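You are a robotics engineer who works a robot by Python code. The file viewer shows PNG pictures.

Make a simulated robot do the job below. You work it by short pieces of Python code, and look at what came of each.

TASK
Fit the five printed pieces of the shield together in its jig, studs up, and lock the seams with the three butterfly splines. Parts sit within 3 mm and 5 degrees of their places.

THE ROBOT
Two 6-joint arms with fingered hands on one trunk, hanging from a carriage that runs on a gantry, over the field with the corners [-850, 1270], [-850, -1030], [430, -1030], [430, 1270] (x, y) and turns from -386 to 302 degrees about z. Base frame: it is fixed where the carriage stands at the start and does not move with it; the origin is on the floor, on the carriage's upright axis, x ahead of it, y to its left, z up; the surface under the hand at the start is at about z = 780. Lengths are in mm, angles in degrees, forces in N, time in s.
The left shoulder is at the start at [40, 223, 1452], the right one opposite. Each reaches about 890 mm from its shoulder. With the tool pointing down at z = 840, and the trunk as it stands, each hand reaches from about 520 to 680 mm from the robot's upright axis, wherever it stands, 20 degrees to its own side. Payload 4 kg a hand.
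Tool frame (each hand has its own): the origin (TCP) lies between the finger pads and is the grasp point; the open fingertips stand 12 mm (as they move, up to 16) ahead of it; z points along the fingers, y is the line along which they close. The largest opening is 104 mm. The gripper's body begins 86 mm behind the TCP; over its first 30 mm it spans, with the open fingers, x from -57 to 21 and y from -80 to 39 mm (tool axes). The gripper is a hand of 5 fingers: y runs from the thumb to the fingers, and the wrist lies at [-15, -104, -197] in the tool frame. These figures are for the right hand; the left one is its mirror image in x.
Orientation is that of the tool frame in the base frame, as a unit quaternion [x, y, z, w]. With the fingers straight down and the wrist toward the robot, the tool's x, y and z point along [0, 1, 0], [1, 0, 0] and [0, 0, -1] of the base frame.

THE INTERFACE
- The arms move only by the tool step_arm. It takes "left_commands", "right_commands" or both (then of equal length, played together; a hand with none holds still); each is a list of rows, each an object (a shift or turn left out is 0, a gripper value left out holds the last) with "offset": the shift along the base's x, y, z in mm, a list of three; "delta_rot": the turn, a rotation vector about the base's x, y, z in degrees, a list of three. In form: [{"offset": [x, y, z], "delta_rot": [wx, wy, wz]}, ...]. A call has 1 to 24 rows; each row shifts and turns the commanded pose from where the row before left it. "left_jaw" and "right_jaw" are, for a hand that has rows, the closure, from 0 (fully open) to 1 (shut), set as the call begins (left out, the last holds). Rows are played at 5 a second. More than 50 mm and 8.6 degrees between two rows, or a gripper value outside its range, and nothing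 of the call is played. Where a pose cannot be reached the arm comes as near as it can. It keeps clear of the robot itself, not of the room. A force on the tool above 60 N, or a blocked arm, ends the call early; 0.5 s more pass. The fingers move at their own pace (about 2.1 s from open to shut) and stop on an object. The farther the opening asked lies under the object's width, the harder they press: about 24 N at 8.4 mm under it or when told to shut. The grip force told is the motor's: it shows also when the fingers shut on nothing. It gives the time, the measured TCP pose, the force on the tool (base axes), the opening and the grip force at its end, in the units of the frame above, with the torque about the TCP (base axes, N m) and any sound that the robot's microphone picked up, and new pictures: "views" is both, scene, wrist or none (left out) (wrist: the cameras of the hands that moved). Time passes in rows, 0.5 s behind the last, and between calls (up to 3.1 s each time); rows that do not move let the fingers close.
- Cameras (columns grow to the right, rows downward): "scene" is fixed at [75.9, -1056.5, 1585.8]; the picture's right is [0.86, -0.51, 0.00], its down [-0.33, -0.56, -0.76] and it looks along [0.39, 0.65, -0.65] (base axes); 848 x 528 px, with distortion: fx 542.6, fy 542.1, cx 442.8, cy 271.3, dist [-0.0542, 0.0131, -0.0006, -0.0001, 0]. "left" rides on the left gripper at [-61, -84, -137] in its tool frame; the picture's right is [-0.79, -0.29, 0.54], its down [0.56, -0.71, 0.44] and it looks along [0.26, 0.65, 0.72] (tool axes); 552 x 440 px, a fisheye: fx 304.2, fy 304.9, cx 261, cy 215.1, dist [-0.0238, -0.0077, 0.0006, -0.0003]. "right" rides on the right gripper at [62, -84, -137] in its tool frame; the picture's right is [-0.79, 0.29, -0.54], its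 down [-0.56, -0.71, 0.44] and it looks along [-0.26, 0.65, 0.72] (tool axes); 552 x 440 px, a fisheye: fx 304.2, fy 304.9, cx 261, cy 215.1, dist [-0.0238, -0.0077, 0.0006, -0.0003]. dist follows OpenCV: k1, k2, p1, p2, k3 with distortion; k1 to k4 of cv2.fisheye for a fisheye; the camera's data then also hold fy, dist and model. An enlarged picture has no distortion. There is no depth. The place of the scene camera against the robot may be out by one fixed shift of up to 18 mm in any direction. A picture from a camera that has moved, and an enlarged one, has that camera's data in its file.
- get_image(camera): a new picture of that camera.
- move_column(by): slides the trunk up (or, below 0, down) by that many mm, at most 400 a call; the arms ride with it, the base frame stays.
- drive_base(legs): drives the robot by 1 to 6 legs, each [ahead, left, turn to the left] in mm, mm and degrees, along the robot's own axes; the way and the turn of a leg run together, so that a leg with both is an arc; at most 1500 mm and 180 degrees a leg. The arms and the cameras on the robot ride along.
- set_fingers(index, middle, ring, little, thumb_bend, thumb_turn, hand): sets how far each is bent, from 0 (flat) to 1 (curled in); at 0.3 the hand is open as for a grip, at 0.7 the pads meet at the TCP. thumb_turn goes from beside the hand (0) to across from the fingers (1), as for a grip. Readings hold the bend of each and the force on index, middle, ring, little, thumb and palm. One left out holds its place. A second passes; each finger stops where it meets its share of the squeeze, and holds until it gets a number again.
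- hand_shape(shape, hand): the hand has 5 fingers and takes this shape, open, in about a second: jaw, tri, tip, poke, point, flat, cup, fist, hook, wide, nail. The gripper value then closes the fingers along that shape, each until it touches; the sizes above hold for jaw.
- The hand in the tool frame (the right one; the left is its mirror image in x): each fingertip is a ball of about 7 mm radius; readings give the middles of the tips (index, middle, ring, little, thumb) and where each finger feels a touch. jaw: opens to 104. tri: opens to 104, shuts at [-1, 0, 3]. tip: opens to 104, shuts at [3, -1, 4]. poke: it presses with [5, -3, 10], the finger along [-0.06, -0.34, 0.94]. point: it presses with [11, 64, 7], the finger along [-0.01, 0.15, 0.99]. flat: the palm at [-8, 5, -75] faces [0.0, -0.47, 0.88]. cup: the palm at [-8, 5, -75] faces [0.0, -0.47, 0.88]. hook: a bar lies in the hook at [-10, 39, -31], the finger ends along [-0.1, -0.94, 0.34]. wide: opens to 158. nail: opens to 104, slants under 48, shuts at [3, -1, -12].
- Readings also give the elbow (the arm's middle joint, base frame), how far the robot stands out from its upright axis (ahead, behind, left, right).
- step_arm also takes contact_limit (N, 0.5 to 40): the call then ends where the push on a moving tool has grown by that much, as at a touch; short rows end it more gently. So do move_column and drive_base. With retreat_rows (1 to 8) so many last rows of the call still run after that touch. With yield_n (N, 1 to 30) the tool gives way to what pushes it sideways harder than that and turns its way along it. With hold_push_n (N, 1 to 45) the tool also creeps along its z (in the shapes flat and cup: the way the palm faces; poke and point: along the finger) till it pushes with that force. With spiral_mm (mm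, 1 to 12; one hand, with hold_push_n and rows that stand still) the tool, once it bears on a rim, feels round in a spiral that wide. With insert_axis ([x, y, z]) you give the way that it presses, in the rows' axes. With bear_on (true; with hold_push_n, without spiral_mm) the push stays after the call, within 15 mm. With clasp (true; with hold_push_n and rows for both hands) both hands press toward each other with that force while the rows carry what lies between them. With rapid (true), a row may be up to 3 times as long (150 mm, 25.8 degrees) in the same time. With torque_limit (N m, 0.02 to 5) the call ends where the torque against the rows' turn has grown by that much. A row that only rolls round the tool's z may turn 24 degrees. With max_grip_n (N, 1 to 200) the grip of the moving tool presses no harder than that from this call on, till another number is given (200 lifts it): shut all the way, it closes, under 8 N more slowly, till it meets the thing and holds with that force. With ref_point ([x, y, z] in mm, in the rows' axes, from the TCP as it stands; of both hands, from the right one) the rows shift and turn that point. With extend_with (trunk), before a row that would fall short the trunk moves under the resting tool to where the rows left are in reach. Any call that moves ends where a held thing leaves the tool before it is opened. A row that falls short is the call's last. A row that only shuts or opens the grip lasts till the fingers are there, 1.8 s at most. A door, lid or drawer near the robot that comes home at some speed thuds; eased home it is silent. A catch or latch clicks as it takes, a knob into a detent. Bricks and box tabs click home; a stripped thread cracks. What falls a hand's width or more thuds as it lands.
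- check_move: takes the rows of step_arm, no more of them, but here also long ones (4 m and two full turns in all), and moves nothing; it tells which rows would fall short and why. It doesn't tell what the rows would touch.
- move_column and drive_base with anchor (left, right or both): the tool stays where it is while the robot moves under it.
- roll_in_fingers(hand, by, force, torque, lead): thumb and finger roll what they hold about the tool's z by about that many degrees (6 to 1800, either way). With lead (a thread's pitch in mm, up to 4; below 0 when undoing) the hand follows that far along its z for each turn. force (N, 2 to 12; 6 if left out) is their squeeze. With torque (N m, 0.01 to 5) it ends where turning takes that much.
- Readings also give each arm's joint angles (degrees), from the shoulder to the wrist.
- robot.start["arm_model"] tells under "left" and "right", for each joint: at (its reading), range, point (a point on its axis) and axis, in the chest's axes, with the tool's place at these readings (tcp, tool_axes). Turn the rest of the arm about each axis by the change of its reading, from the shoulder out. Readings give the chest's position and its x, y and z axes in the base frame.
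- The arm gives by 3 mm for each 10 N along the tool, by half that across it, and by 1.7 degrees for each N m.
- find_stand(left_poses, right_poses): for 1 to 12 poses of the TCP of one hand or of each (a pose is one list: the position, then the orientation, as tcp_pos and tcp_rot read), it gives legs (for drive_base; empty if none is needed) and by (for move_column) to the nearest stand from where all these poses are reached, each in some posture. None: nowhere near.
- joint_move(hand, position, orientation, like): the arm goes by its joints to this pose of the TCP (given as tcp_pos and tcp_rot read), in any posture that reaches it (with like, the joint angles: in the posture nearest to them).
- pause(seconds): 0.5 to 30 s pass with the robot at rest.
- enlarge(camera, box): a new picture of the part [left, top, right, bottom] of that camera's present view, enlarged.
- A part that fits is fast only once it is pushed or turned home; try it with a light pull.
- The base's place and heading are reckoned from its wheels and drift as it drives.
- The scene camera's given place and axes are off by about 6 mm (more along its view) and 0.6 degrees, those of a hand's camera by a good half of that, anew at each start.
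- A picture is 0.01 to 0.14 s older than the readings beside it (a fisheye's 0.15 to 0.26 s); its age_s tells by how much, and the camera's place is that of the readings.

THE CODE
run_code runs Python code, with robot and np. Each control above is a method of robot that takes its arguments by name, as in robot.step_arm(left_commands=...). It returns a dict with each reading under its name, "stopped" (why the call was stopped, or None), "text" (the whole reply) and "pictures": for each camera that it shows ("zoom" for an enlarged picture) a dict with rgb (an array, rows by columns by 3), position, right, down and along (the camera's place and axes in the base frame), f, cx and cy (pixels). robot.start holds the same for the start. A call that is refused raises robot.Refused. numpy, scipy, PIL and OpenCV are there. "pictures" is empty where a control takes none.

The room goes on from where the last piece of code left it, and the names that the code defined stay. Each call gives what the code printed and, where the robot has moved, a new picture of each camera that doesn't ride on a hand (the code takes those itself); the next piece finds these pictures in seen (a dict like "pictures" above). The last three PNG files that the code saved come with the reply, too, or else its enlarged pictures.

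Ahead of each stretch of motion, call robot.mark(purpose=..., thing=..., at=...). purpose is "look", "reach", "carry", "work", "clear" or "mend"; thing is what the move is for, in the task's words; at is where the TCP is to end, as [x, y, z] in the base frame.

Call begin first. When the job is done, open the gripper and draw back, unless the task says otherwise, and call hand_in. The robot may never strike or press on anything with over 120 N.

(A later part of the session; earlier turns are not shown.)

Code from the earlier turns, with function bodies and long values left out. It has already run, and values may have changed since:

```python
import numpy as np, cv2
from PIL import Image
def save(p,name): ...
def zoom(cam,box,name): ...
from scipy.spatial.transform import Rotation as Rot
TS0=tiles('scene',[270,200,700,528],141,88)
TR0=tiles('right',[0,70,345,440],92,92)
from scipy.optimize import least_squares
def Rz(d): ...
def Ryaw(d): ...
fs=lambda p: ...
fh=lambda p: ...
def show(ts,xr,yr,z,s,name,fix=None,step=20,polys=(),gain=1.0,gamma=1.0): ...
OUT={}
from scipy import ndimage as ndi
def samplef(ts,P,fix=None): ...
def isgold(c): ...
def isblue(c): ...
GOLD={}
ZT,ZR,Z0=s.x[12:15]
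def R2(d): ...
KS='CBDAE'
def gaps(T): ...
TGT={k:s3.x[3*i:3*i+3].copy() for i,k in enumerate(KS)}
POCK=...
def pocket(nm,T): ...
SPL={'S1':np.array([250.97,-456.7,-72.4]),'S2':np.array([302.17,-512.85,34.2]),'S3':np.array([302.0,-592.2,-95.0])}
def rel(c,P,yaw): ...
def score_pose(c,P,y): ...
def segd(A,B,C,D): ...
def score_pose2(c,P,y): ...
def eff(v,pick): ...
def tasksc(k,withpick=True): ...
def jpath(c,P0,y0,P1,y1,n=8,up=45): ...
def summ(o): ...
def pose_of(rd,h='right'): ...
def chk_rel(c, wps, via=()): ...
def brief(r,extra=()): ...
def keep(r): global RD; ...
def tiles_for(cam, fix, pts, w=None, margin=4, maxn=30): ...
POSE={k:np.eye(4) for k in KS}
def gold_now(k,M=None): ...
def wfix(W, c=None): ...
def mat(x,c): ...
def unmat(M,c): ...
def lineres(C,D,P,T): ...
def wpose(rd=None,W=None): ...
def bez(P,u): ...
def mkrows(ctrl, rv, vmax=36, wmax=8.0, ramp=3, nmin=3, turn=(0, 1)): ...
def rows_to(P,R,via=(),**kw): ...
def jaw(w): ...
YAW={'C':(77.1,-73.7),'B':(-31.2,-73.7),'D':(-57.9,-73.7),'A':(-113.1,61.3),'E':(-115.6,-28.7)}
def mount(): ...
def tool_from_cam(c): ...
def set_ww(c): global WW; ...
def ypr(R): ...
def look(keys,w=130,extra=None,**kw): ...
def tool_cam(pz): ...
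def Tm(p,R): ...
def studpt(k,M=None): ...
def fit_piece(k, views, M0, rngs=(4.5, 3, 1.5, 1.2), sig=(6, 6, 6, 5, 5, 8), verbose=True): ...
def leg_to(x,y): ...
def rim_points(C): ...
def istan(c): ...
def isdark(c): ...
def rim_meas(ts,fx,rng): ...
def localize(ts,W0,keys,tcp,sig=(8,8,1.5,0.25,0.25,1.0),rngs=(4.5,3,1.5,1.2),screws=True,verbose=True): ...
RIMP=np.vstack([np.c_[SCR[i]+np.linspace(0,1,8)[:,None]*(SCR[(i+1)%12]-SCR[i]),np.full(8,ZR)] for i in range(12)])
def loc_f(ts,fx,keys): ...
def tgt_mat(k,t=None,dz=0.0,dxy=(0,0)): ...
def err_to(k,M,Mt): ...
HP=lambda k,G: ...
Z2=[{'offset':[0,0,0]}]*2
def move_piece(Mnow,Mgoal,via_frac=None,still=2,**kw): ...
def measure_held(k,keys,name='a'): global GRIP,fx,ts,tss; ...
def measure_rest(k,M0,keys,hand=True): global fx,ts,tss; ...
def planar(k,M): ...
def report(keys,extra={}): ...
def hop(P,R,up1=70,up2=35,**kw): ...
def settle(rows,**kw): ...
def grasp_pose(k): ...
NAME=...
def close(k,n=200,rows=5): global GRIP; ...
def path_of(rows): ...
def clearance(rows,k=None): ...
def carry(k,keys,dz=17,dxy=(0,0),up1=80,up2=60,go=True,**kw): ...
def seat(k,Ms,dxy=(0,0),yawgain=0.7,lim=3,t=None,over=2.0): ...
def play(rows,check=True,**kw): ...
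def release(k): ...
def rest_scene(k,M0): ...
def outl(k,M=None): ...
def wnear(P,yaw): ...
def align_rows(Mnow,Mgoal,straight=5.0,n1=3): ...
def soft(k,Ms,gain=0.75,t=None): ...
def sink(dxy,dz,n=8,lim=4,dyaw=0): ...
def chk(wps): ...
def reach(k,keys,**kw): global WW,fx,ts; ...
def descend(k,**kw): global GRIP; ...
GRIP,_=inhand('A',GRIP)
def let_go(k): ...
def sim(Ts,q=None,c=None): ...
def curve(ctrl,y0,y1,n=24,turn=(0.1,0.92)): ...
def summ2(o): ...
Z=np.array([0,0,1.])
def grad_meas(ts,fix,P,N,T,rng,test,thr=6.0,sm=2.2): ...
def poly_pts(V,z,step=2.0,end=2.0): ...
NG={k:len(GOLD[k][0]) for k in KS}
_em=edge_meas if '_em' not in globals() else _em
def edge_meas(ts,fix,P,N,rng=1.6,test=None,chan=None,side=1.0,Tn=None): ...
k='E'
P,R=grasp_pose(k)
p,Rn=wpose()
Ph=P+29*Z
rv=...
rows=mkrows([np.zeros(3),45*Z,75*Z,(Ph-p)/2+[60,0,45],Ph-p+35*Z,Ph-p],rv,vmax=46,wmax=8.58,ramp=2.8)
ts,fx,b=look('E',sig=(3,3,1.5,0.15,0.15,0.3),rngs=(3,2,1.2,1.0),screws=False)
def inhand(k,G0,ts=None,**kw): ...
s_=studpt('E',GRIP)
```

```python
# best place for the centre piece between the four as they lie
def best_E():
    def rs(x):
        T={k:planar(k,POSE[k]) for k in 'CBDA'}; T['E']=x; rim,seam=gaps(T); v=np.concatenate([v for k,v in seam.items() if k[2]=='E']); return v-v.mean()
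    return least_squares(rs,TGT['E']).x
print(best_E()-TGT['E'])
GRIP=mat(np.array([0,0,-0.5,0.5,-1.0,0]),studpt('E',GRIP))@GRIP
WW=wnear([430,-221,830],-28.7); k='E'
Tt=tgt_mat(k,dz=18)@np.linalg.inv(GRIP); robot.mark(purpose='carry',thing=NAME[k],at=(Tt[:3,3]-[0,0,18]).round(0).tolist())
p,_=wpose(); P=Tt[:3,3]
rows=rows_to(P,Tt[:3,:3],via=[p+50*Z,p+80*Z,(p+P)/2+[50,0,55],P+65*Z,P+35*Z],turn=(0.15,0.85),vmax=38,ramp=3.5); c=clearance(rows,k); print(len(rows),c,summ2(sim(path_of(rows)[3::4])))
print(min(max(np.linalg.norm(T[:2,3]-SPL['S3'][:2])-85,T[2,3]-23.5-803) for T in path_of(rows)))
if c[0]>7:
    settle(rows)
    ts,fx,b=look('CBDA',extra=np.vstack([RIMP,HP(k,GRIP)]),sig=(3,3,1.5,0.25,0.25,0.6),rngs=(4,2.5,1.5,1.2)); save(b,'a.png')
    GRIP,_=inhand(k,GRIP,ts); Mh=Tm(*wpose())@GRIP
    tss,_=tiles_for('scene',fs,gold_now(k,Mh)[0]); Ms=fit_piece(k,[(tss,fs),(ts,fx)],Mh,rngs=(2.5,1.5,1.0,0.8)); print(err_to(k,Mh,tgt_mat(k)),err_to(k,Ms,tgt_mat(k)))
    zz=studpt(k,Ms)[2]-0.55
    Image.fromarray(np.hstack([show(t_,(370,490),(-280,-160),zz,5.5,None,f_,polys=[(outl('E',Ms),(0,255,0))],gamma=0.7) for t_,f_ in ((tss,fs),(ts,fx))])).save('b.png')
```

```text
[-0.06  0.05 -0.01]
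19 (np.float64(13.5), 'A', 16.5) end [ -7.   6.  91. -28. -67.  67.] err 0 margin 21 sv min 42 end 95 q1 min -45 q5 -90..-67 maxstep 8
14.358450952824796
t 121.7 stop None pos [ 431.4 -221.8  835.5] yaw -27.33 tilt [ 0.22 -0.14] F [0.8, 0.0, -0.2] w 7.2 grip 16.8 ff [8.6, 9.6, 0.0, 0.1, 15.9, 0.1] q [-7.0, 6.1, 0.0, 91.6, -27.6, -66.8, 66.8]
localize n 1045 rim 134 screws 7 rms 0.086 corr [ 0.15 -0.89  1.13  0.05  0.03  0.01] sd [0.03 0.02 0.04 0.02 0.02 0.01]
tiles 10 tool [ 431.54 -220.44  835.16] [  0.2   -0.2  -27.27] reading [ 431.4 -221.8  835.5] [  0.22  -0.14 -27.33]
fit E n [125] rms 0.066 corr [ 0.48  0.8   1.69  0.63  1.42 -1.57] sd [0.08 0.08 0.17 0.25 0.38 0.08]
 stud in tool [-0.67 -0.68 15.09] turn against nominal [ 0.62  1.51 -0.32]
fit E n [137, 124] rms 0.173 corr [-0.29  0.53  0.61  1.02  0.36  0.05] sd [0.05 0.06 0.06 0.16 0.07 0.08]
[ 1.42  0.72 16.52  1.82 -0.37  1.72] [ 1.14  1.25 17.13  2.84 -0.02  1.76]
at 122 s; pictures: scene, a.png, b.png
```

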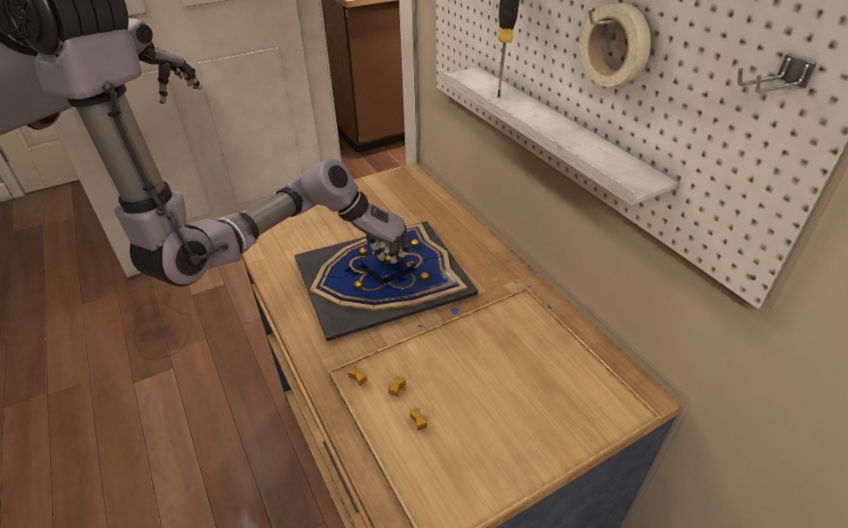

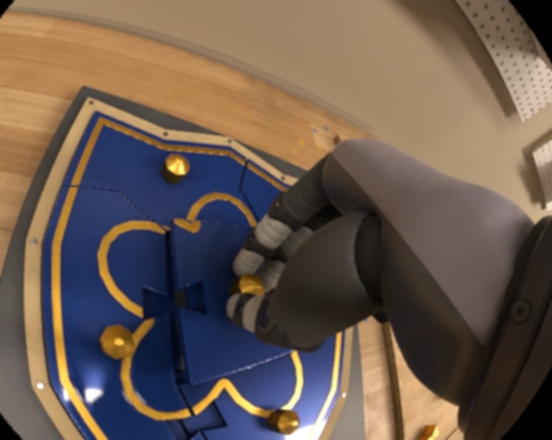

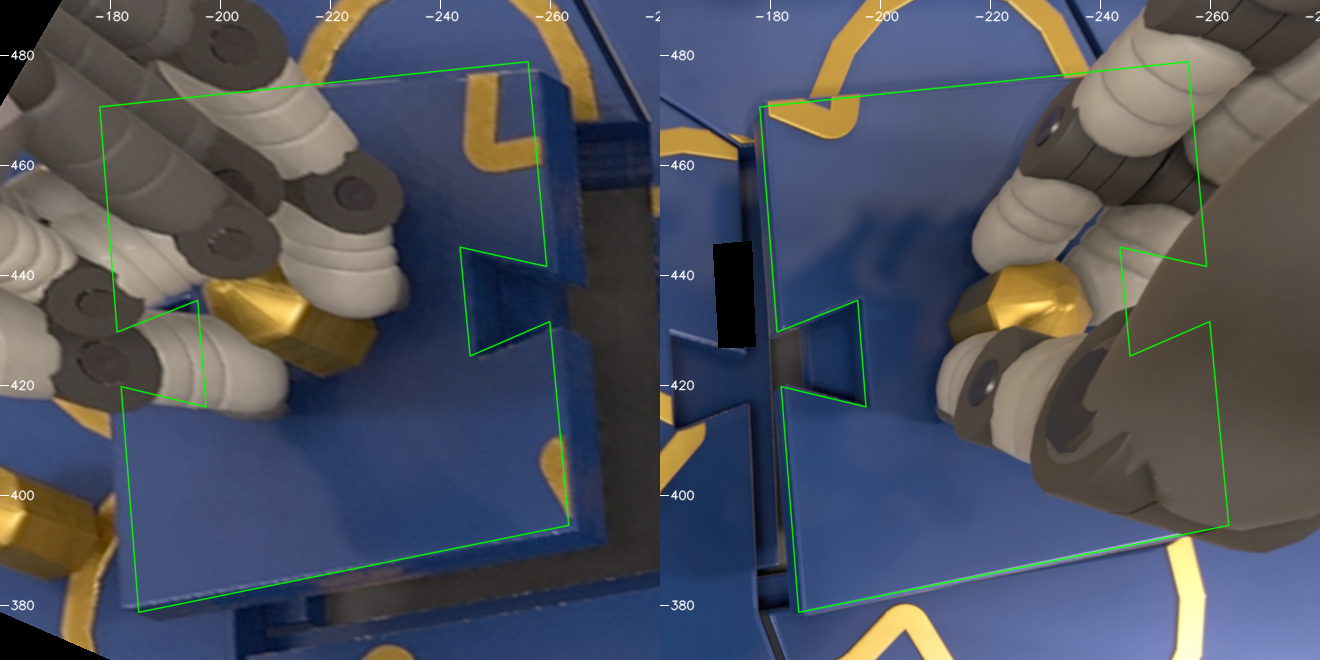

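```python
def viewpoly(P,cam,z):
    C=cam['position']; d=P-C; return C+d*((z-C[2])/d[:,2])[:,None]
def overlay(polys,views,c,z,half,s,name='b.png',gamma=0.7):
    ims=[show(t_,(c[0]-half,c[0]+half),(c[1]-half,c[1]+half),z,s,None,f_,step=10,polys=[(viewpoly(P,f_(t_[0]),z),col) for P,col in polys],gamma=gamma) for t_,f_ in views]
    n=min(i.shape[0] for i in ims); Image.fromarray(np.hstack([i[:n] for i in ims])).save(name)
overlay([(outl('E',Ms),(0,255,0))],[(tss,fs),(ts,fx)],studpt('E',Ms),zz,58,6)
```

```text
at 122 s; pictures: b.png
```

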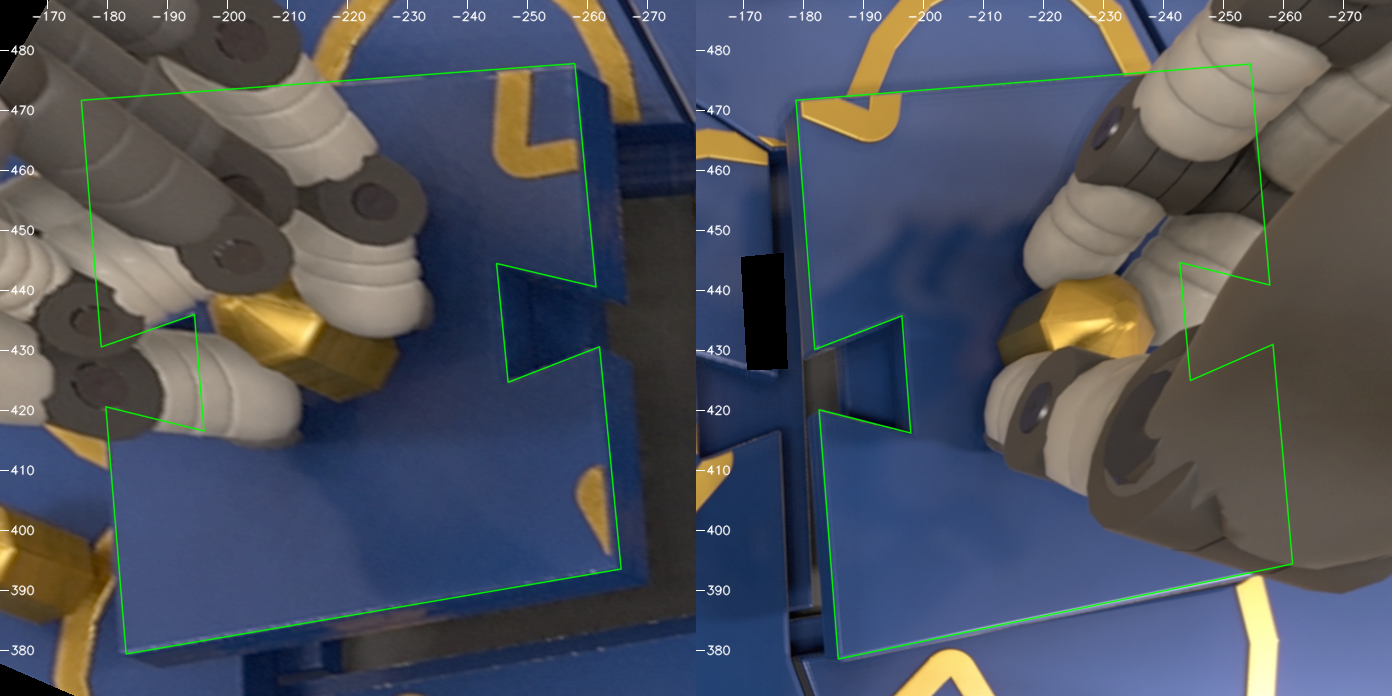

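```python
def measure_E():
    global GRIP,ts,fx,tss
    k='E'
    ts,fx,b=look('CBDA',extra=np.vstack([RIMP,HP(k,GRIP)]),sig=(3,3,1.5,0.25,0.25,0.6),rngs=(4,2.5,1.5,1.2)); save(b,'a.png')
    Mh=Tm(*wpose())@GRIP
    tss,_=tiles_for('scene',fs,gold_now(k,Mh)[0]); Ms=fit_piece(k,[(tss,fs),(ts,fx)],Mh,rngs=(1.5,1.2,1.0,0.8)); print(err_to(k,Ms,tgt_mat(k)))
    GRIP=np.linalg.inv(Tm(*wpose()))@Ms; print('stud in tool',studpt(k,GRIP))
    overlay([(outl('E',Ms),(0,255,0))],[(tss,fs),(ts,fx)],studpt('E',Ms),studpt(k,Ms)[2]-0.55,58,5.5); return Ms
GRIP=np.linalg.inv(Tm(*wpose()))@Ms
r=play(align_rows(Ms,tgt_mat('E',soft('E',Ms,0.9),dz=7.2),straight=5)+Z2,contact_limit=4)
Ms=measure_E(); report('CBDA',{'E':planar('E',Ms)})
```

```text
t 123.5 stop None pos [ 430.4 -222.9  826.2] yaw -28.48 tilt [-2.73  0.11] F [0.1, 0.4, -0.7] w 7.2 grip 16.5 ff [8.5, 9.8, 0.1, 0.1, 16.0, 0.0] q [-5.8, 4.8, 0.0, 88.0, -31.7, -66.8, 68.3]
localize n 1133 rim 153 screws 8 rms 0.090 corr [ 0.75  1.1   0.53  0.    0.08 -0.01] sd [0.03 0.02 0.03 0.02 0.02 0.01]
tiles 14 tool [ 430.72 -221.92  824.95] [ -2.62  -0.01 -28.44] reading [ 430.4 -222.9  826.2] [ -2.73   0.11 -28.48]
fit E n [136, 125] rms 0.130 corr [-0.31 -0.01  0.46 -0.27  0.13 -0.05] sd [0.04 0.06 0.05 0.16 0.07 0.07]
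[-0.04 -0.93  7.39 -0.23  0.29  0.5 ]
stud in tool [-0.5  -1.44 14.02]
rim {('C', 0): [0.6, 0.4], ('C', 1): [0.5, 0.3], ('C', 2): [0.6, 0.6], ('C', 3): [1.1, 1.0], ('B', 13): [0.5, 0.2], ('B', 14): [0.2, 0.2], ('B', 15): [0.3, 0.4], ('B', 16): [0.3, 0.4], ('A', 0): [0.5, 0.5], ('A', 1): [0.6, 0.6], ('A', 11): [0.4, 0.2], ('A', 12): [0.4, 0.4], ('D', 8): [0.3, 0.4], ('D', 0): [1.1, 1.0], ('D', 1): [0.8, 0.7], ('D', 2): [1.1, 1.1]}
seam {('C', 4, 'B'): [1.9, 1.4], ('C', 5, 'B'): [1.7, 1.8], ('C', 9, 'B'): [2.1, 1.7], ('C', 10, 'E'): [0.8, 1.2], ('C', 11, 'A'): [1.5, 1.3], ('C', 12, 'A'): [1.2, 1.3], ('B', 0, 'D'): [0.7, 0.8], ('B', 1, 'D'): [0.6, 0.7], ('D', 3, 'A'): [1.7, 1.7], ('D', 4, 'A'): [1.5, 1.6], ('D', 5, 'E'): [0.8, 1.6], ('B', 2, 'E'): [1.9, 2.4], ('B', 6, 'E'): [2.6, 3.0], ('A', 8, 'E'): [0.3, 0.8], ('A', 4, 'E'): [0.3, 0.7]}
at 124 s; pictures: scene, a.png, b.png
```

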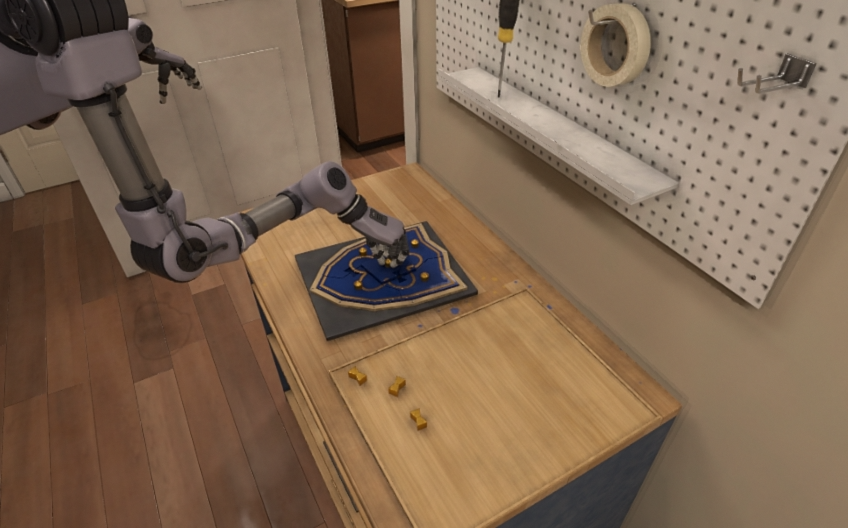

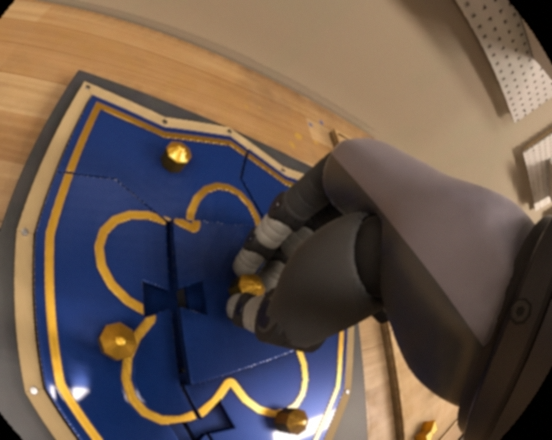

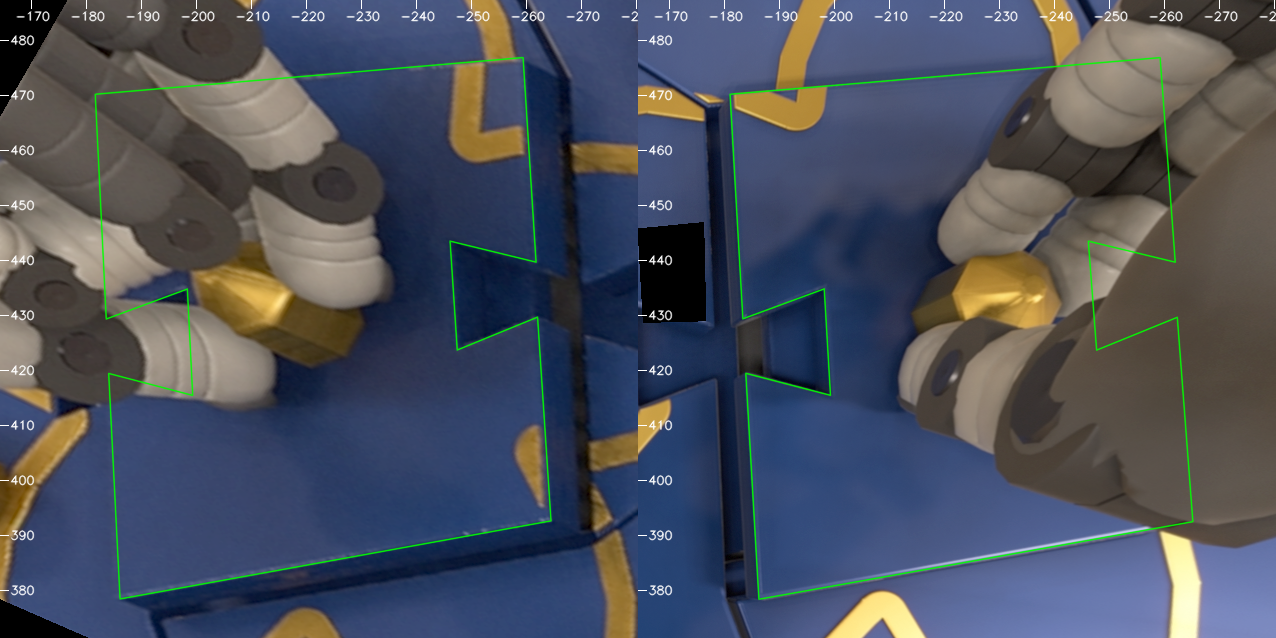

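```python
r=sink((0.0,0.95),8.0,n=9,dyaw=-0.45)
Ms=measure_E(); report('CBDA',{'E':planar('E',Ms)}); print(r['right_bend'],r['right_fingertips'])
```

```text
t 125.9 stop None pos [ 430.7 -224.   817.6] yaw -28.99 tilt [-2.67  0.02] F [-0.6, -0.3, -0.4] w 7.4 grip 16.5 ff [8.3, 10.1, 0.0, 0.0, 16.4, 0.1] q [-5.4, 4.5, 0.0, 86.2, -32.4, -65.8, 69.6]
localize n 1138 rim 148 screws 8 rms 0.072 corr [ 1.26  1.11  0.69 -0.12  0.09 -0.08] sd [0.03 0.02 0.03 0.02 0.02 0.01]
tiles 13 tool [ 430.56 -221.13  817.2 ] [ -2.66  -0.03 -28.93] reading [ 430.7 -224.   817.6] [ -2.67   0.02 -28.99]
fit E n [151, 127] rms 0.111 corr [ 0.35  0.27  0.38  0.65 -0.23 -0.9 ] sd [0.03 0.04 0.05 0.12 0.07 0.07]
[ 0.16  0.14  0.01  0.38  0.02 -0.9 ]
stud in tool [-0.11 -1.26 13.63]
rim {('C', 0): [0.6, 0.4], ('C', 1): [0.5, 0.3], ('C', 2): [0.6, 0.6], ('C', 3): [1.1, 1.0], ('B', 13): [0.5, 0.2], ('B', 14): [0.2, 0.2], ('B', 15): [0.3, 0.4], ('B', 16): [0.3, 0.4], ('A', 0): [0.5, 0.5], ('A', 1): [0.6, 0.6], ('A', 11): [0.4, 0.2], ('A', 12): [0.4, 0.4], ('D', 8): [0.3, 0.4], ('D', 0): [1.1, 1.0], ('D', 1): [0.8, 0.7], ('D', 2): [1.1, 1.1]}
seam {('C', 4, 'B'): [1.9, 1.4], ('C', 5, 'B'): [1.7, 1.8], ('C', 9, 'B'): [2.1, 1.7], ('C', 10, 'E'): [2.2, 0.7], ('C', 11, 'A'): [1.5, 1.3], ('C', 12, 'A'): [1.2, 1.3], ('B', 0, 'D'): [0.7, 0.8], ('B', 1, 'D'): [0.6, 0.7], ('D', 3, 'A'): [1.7, 1.7], ('D', 4, 'A'): [1.5, 1.6], ('D', 5, 'E'): [1.5, 0.4], ('B', 2, 'E'): [1.9, 1.4], ('B', 6, 'E'): [1.4, 0.7], ('A', 8, 'E'): [1.2, 0.7], ('A', 4, 'E'): [2.3, 1.9]}
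[0.68, 0.69, 1.0, 1.0, 0.64, 1.0] [[5.5, 10.1, 4.3], [-9.8, 8.5, 4.2], [-26.9, -3.5, -66.4], [-43.2, -7.7, -71.6], [0.5, -15.3, 2.9]]
at 126 s; pictures: scene, a.png, b.png
```

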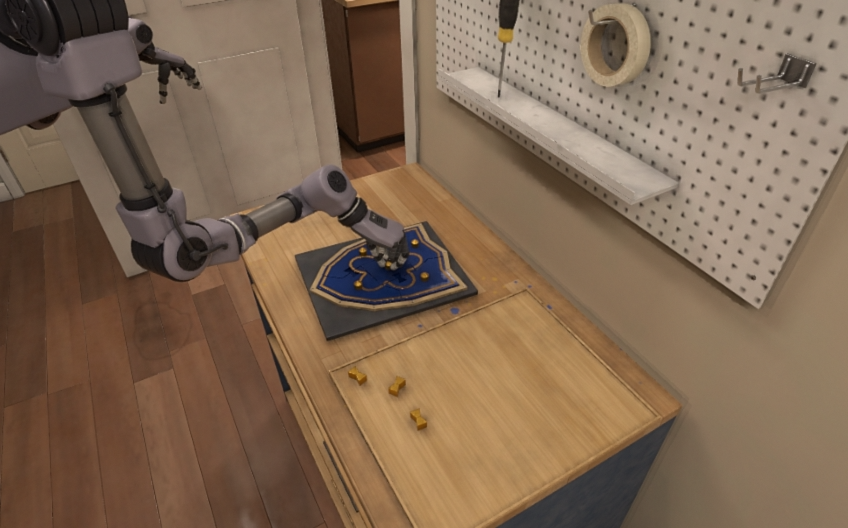

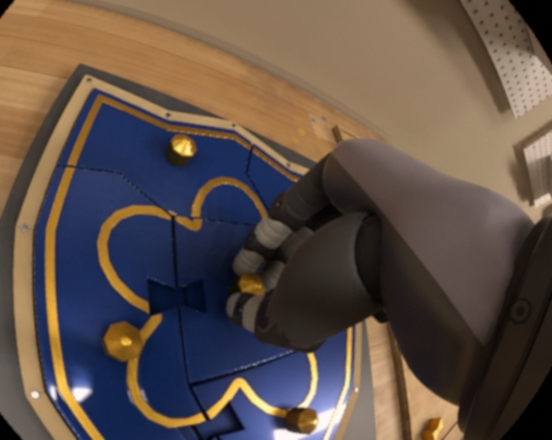

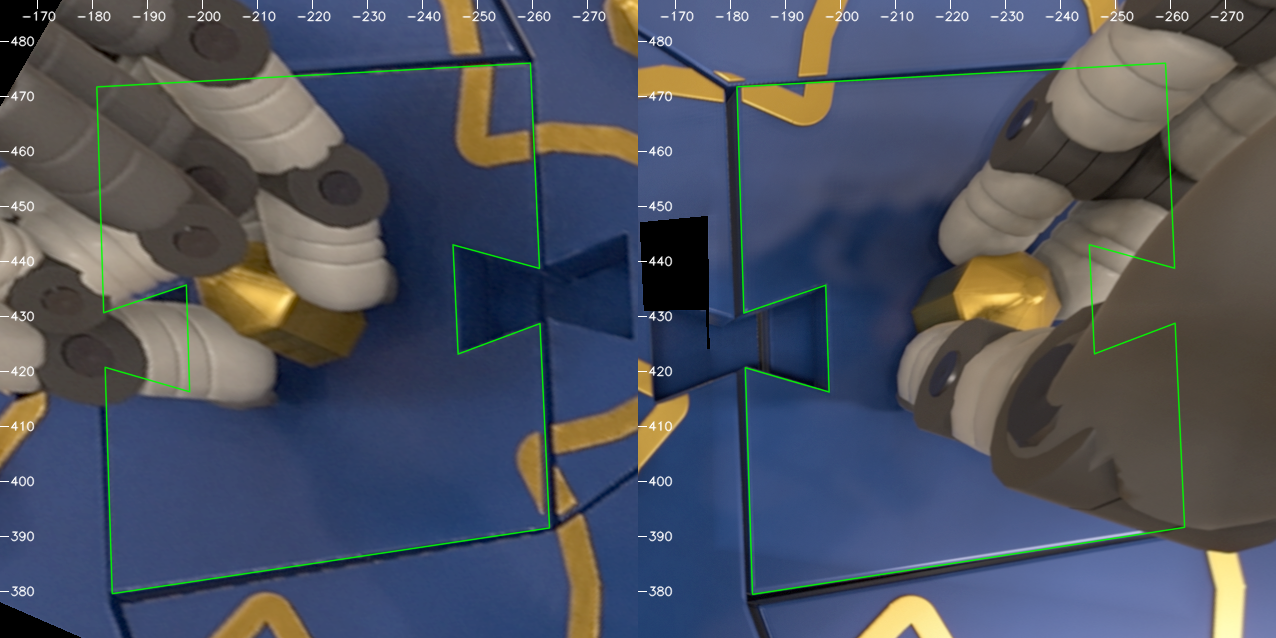

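```python
robot.mark(purpose='work',thing=NAME['E'],at=[430,-222,817])
r=play([{'offset':[0,0,0],'delta_rot':[0,0,0.35]}]*3+Z2,check=False,contact_limit=5)
def mismatch():
    T={k:planar(k,POSE[k]) for k in KS}
    for nm in POCK:
        (k,a),(m,b_)=POCK[nm]; c,th,P=pocket(nm,T); th0=pocket(nm,TGT)[1]; P=(P-c)@R2(th0); P0=(pocket(nm,TGT)[2]-pocket(nm,TGT)[0])@R2(th0); d=P-P0
        print(nm,'centre',c,'axis %.2f'%th,'halves apart: along %.2f across %.2f'%tuple(d[4:].mean(0)-d[:4].mean(0)))
Ms=measure_E(); POSE['E']=Ms; mismatch()
```

```text
t 127.1 stop None pos [ 430.8 -224.   817.5] yaw -28.48 tilt [-2.67  0.01] F [0.2, -0.2, 0.9] w 7.5 grip 17.6 ff [9.4, 10.1, 0.1, 0.0, 16.8, 0.1] q [-5.6, 4.6, 0.0, 86.3, -32.3, -65.4, 69.2]
localize n 1122 rim 145 screws 8 rms 0.093 corr [ 0.65 -0.1   0.29 -0.01  0.05 -0.07] sd [0.03 0.02 0.03 0.02 0.02 0.01]
tiles 15 tool [ 430.62 -221.09  816.96] [ -2.69  -0.07 -28.45] reading [ 430.8 -224.   817.5] [ -2.67   0.01 -28.48]
fit E n [152, 125] rms 0.126 corr [-0.02  0.08  0.15 -0.03 -0.06 -0.5 ] sd [0.03 0.04 0.05 0.12 0.07 0.07]
[ 0.21  0.24 -0.07  0.31 -0.06 -0.92]
stud in tool [-0.06 -1.31 13.48]
CB centre [ 352.47 -193.36] axis 109.40 halves apart: along 0.76 across -0.30
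BE centre [ 425.18 -181.63] axis -87.18 halves apart: along 0.09 across 0.66
AE centre [ 434.27 -261.7 ] axis 93.94 halves apart: along 0.43 across 0.57
at 127 s; pictures: scene, a.png, b.png
```

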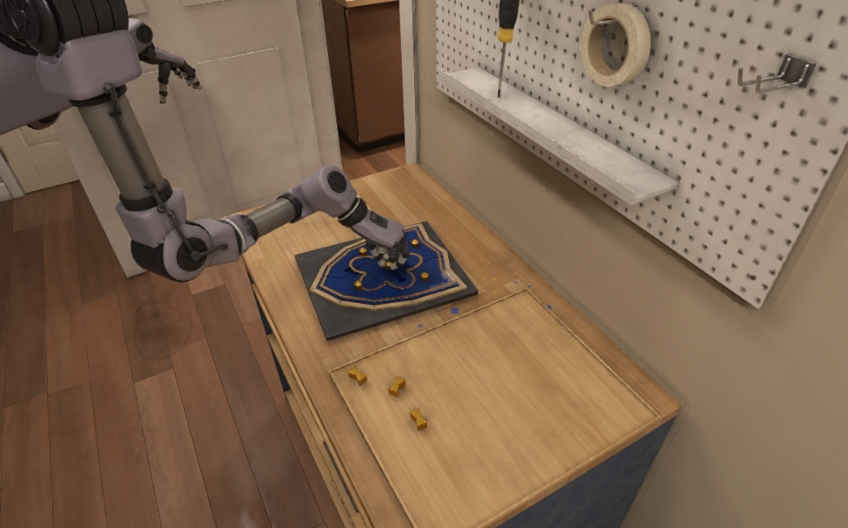

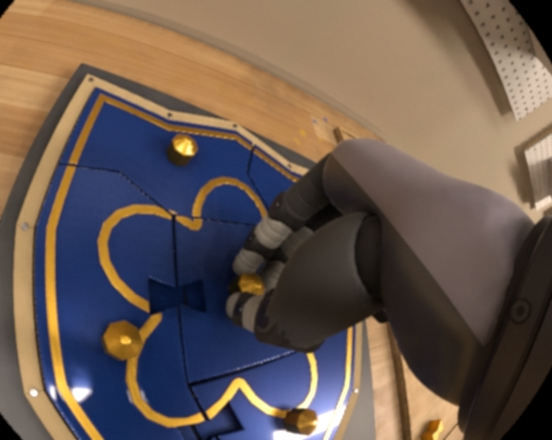

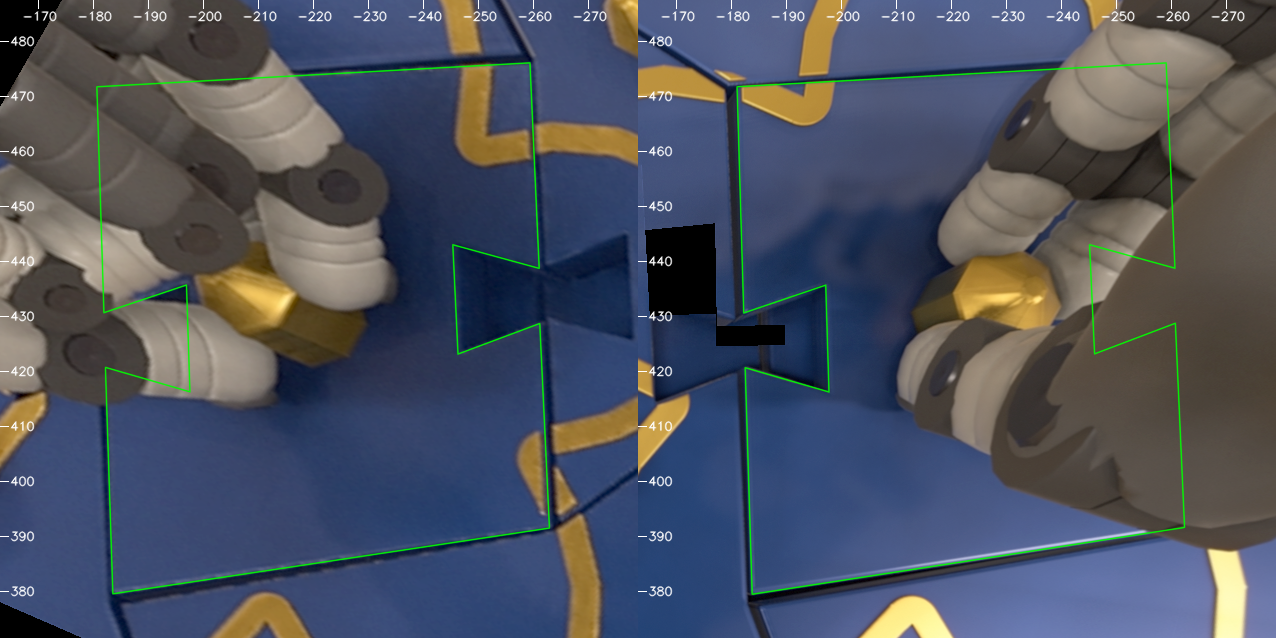

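```python
r=play([{'offset':[0,0,0.1],'delta_rot':[0,0,0.35]}]*3+Z2,check=False,contact_limit=5)
Ms=measure_E(); POSE['E']=Ms; mismatch()
```

```text
t 128.3 stop None pos [ 430.8 -224.1  817.5] yaw -27.30 tilt [-2.65 -0.27] F [-0.5, -0.6, 0.6] w 7.5 grip 16.9 ff [9.2, 10.0, 0.0, 0.0, 16.7, 0.0] q [-5.9, 4.8, 0.0, 86.6, -32.0, -64.7, 68.3]
localize n 1115 rim 141 screws 7 rms 0.094 corr [ 0.48 -1.35 -1.55  0.03  0.14  0.  ] sd [0.03 0.02 0.03 0.02 0.02 0.01]
tiles 13 tool [ 430.71 -221.25  816.99] [ -2.69  -0.18 -27.3 ] reading [ 430.8 -224.1  817.5] [ -2.65  -0.27 -27.3 ]
fit E n [155, 127] rms 0.143 corr [-0.01  0.04 -0.06  0.13  0.03 -0.02] sd [0.03 0.04 0.05 0.11 0.07 0.07]
[ 0.3   0.09 -0.1   0.44 -0.08  0.21]
stud in tool [-0.03 -1.34 13.53]
CB centre [ 352.47 -193.36] axis 109.40 halves apart: along 0.76 across -0.30
BE centre [ 424.99 -181.74] axis -87.88 halves apart: along 0.30 across 0.13
AE centre [ 434.56 -261.74] axis 92.92 halves apart: along 0.33 across -0.15
at 128 s; pictures: scene, a.png, b.png
```

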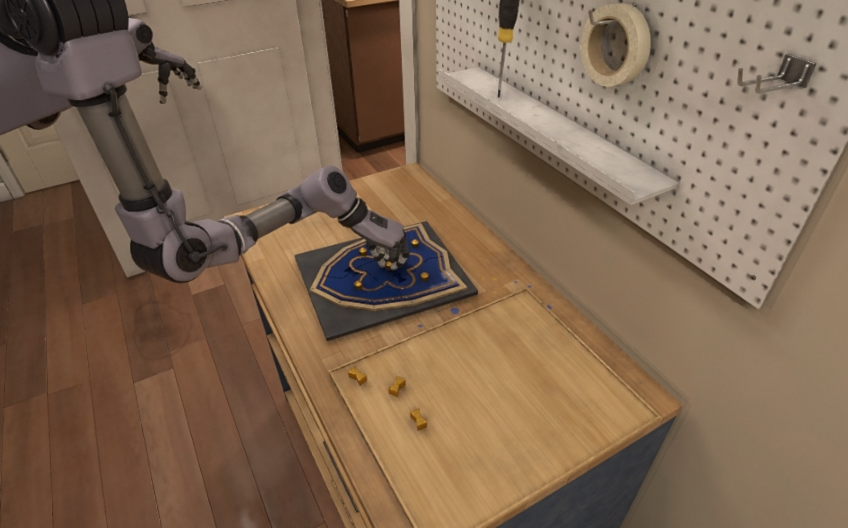

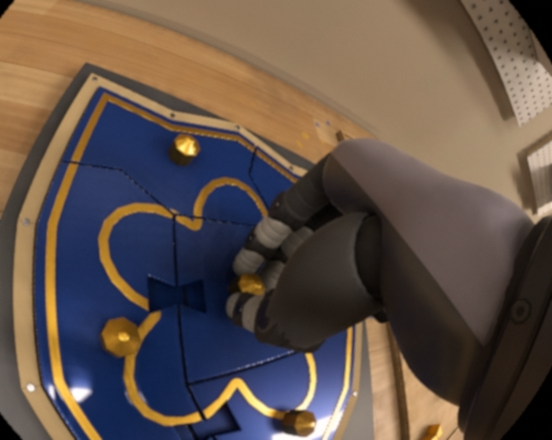

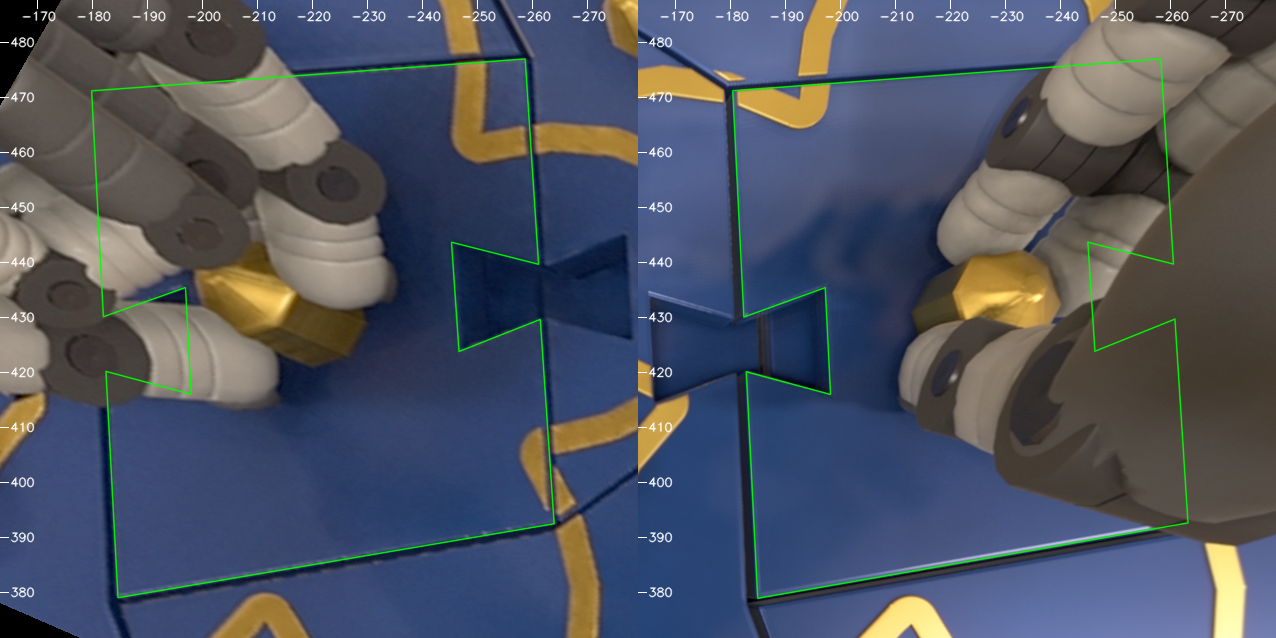

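```python
p,_=wpose(); robot.mark(purpose='clear',thing=NAME['E'],at=(p+[0,0,25]).round(0).tolist())
r=play([{'offset':[0,0,0]}]*4,check=False,max_grip_n=2); print(r['right_fingertips'],r['right_bend'])
Ms=measure_E(); POSE['E']=Ms; mismatch()
```

```text
t 129.6 stop None pos [ 430.8 -224.   817.7] yaw -27.30 tilt [-2.55 -0.21] F [-0.5, 1.0, 1.1] w 8.7 grip 2.1 ff [2.2, 3.1, 0.0, 0.0, 3.7, 0.1] q [-5.9, 4.8, 0.0, 86.6, -32.0, -64.8, 68.2]
[[5.9, 9.9, 4.1], [-9.8, 8.5, 4.2], [-27.3, -6.1, -62.0], [-41.8, -8.3, -67.6], [0.2, -15.2, 2.3]] [0.67, 0.68, 0.99, 1.0, 0.64, 1.0]
localize n 1135 rim 141 screws 8 rms 0.097 corr [ 0.33 -1.28 -1.56  0.03 -0.03  0.04] sd [0.03 0.02 0.03 0.02 0.02 0.01]
tiles 14 tool [ 430.67 -221.12  817.27] [ -2.7   -0.15 -27.3 ] reading [ 430.8 -224.   817.7] [ -2.55  -0.21 -27.3 ]
fit E n [152, 127] rms 0.114 corr [-0.35  0.08 -0.29 -0.05  0.03  0.75] sd [0.03 0.04 0.05 0.12 0.07 0.06]
[-0.1   0.3  -0.11  0.38 -0.02  0.96]
stud in tool [-0.11 -1.69 13.82]
CB centre [ 352.47 -193.36] axis 109.40 halves apart: along 0.76 across -0.30
BE centre [ 424.64 -181.66] axis -89.15 halves apart: along 0.12 across -0.68
AE centre [ 434.52 -261.61] axis 93.04 halves apart: along 0.61 across -0.19
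at 130 s; pictures: scene, a.png, b.png
```

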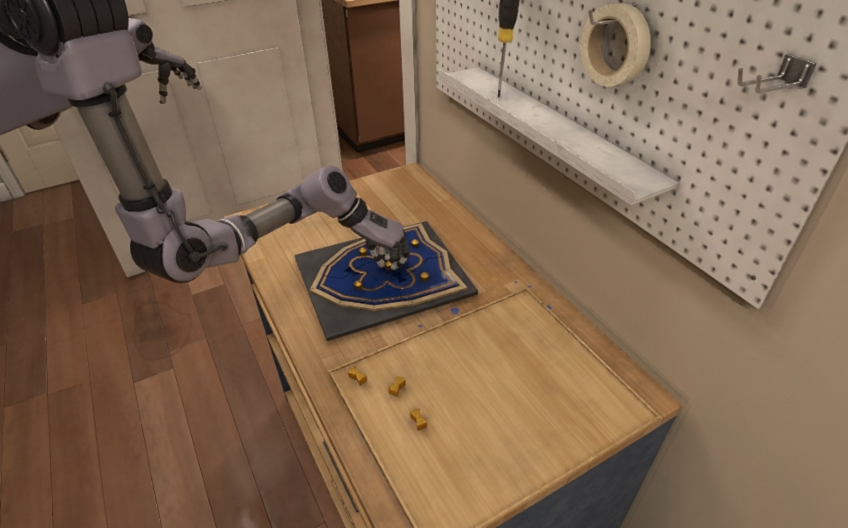

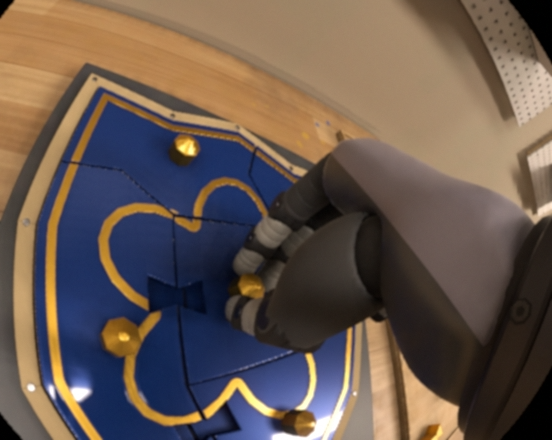

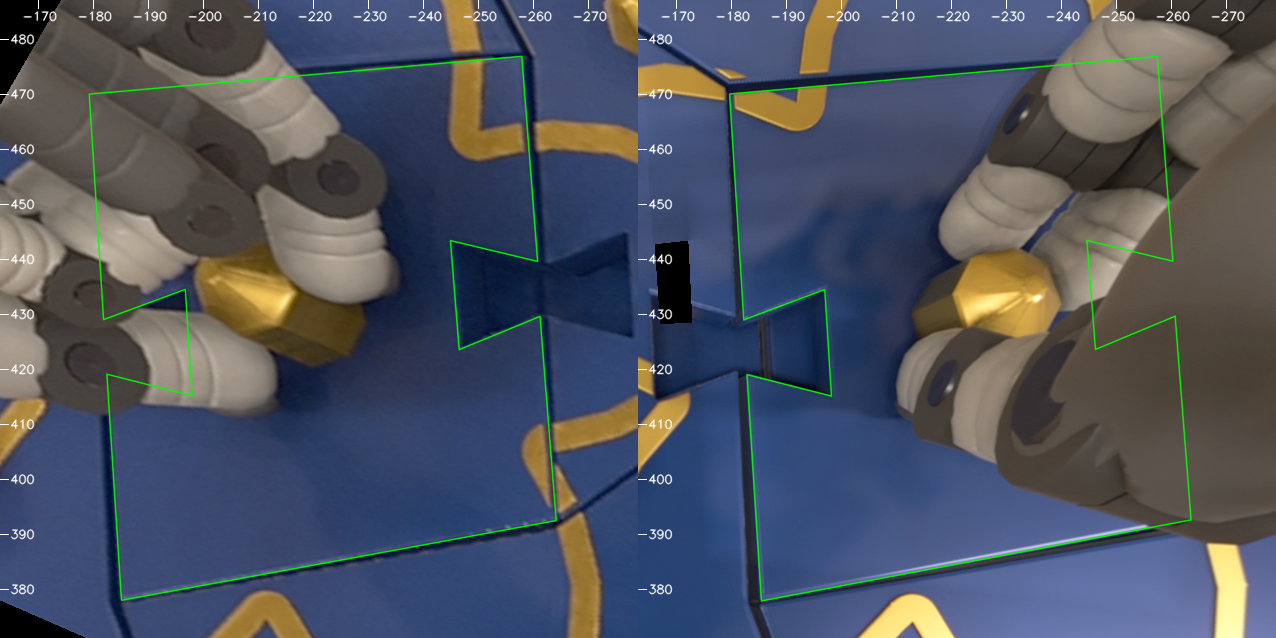

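```python
def spl_poly(L=15.0,We=8.8,Ww=4.0):
    return np.array([[L,We],[L,-We],[0,-Ww],[-L,-We],[-L,We],[0,Ww]])
def spl_mat(x,y,z,th): return Tm([x,y,z],Rz(th))
def spl_prism(M,h,V=None):
    V=spl_poly() if V is None else V
    top=np.c_[V,0*V[:,0],1+0*V[:,0]]@M.T; bot=np.c_[V,0*V[:,0]-h,1+0*V[:,0]]@M.T; return top[:,:3],bot[:,:3]
ims=[]
for ts_,fx_ in ((TS0,fs),(TR0,fh)):
    row=[]
    for n_,(x,y,th) in SPL.items():
        top,bot=spl_prism(spl_mat(x,y,803,th),16.5); c=fx_(ts_[0])
        im=show(ts_,(x-23,x+23),(y-27,y+21),803,9,None,fx_,step=5,gamma=0.9)
        for P in (top,viewpoly(bot,c,803)):
            for v in P: cv2.circle(im,(int((y+21-v[1])*9*16),int((x+23-v[0])*9*16)),24,(0,0,255) if P is top else (255,0,0),-1,cv2.LINE_AA,4)
        row.append(im[:410,:430])
    ims.append(np.hstack(row))
Image.fromarray(np.vstack(ims)).save('a.png')
import glob
print(glob.glob('pics/52[45]*'))
im=Image.open('pics/524_zoom.png').crop((340,310,540,510)).resize((800,800),Image.LANCZOS); im.save('b.png')
```

```text
['pics/525_zoom.json', 'pics/525_zoom.png', 'pics/524_zoom.png', 'pics/524_zoom.json']
at 130 s; pictures: a.png, b.png
```

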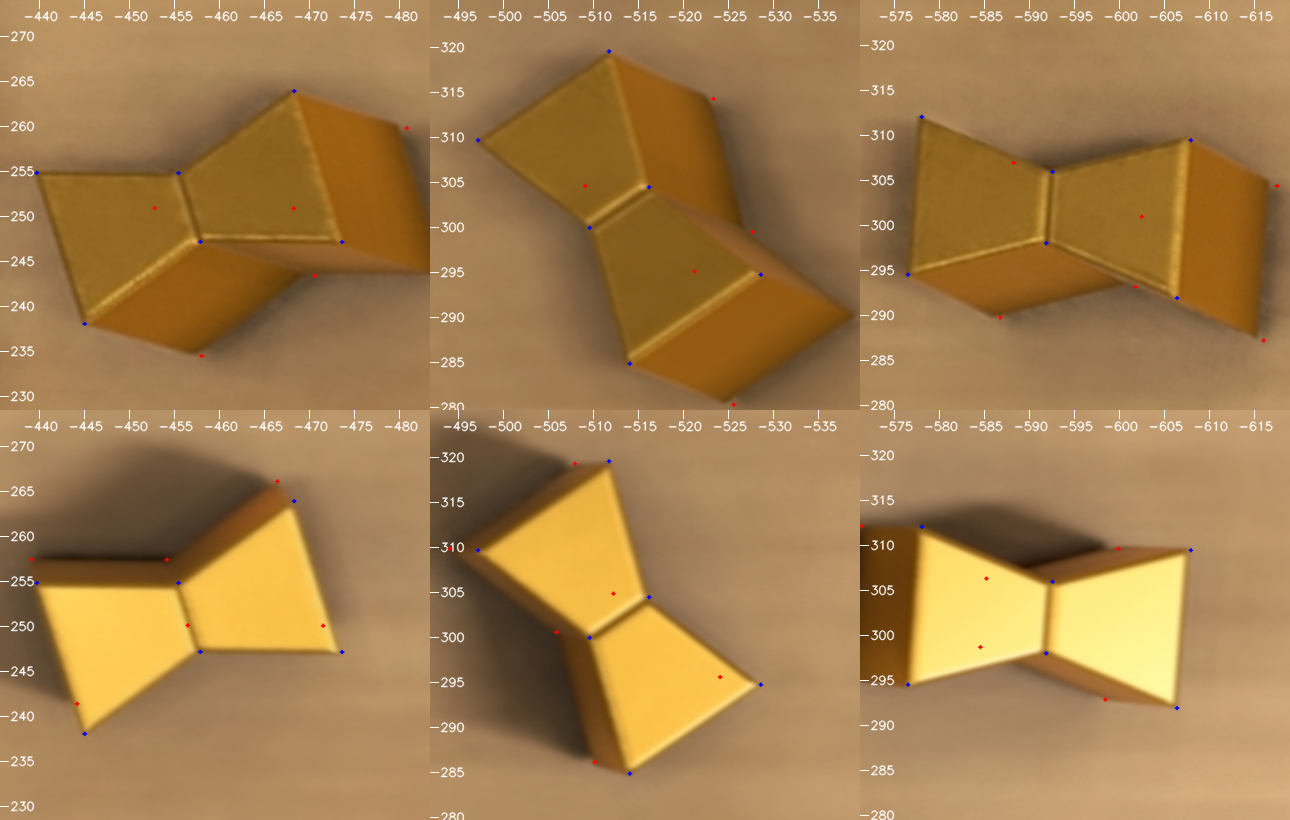

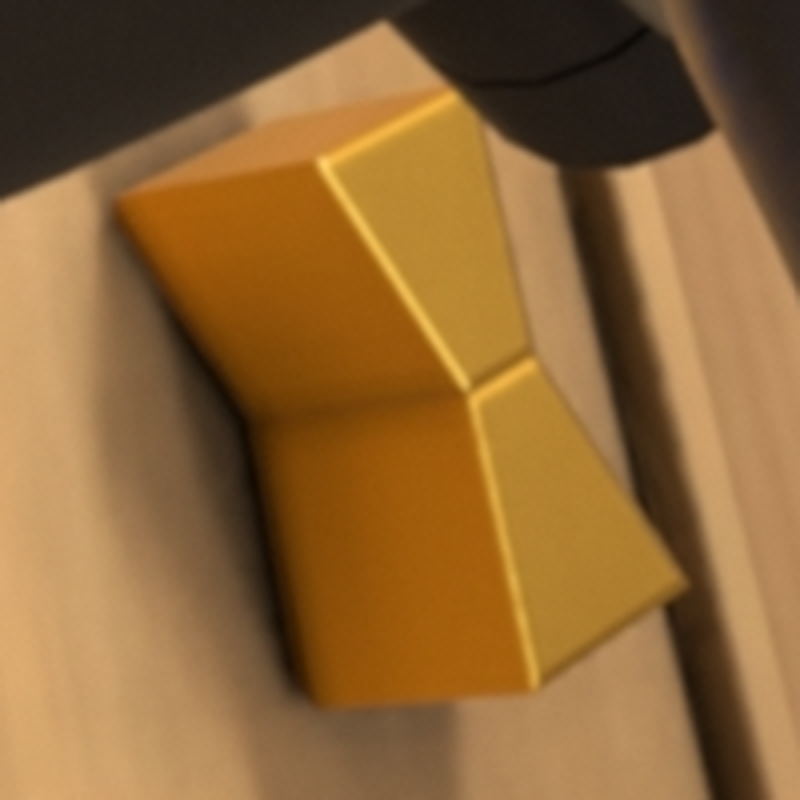

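```python
robot.mark(purpose='work',thing=NAME['E'],at=[430,-222,817])
r=play([{'offset':[0.1,-0.05,0.0],'delta_rot':[0,0,-0.45]}]*3+Z2,check=False)
Ms=measure_E(); POSE['E']=Ms; mismatch()
```

```text
t 130.7 stop None pos [ 430.9 -224.1  817.7] yaw -28.38 tilt [-2.71 -0.15] F [-0.4, -1.1, 0.4] w 9.6 grip 2.3 ff [1.8, 2.8, 0.0, 0.0, 3.0, 0.0] q [-5.6, 4.6, 0.0, 86.3, -32.3, -65.4, 69.2]
localize n 1132 rim 144 screws 8 rms 0.095 corr [ 0.08 -1.51 -0.84  0.13 -0.01  0.04] sd [0.03 0.02 0.03 0.02 0.02 0.01]
tiles 13 tool [ 430.76 -221.24  817.25] [ -2.71  -0.12 -28.34] reading [ 430.9 -224.1  817.7] [ -2.71  -0.15 -28.38]
fit E n [149, 126] rms 0.106 corr [-0.12  0.05  0.02  0.01  0.01  1.13] sd [0.03 0.04 0.05 0.11 0.07 0.06]
[-0.12  0.26 -0.1   0.38 -0.02  1.04]
stud in tool [-0.12 -1.82 13.79]
CB centre [ 352.47 -193.36] axis 109.40 halves apart: along 0.76 across -0.30
BE centre [ 424.61 -181.68] axis -89.25 halves apart: along 0.17 across -0.74
AE centre [ 434.53 -261.62] axis 93.02 halves apart: along 0.57 across -0.21
at 131 s; pictures: scene, a.png, b.png
```

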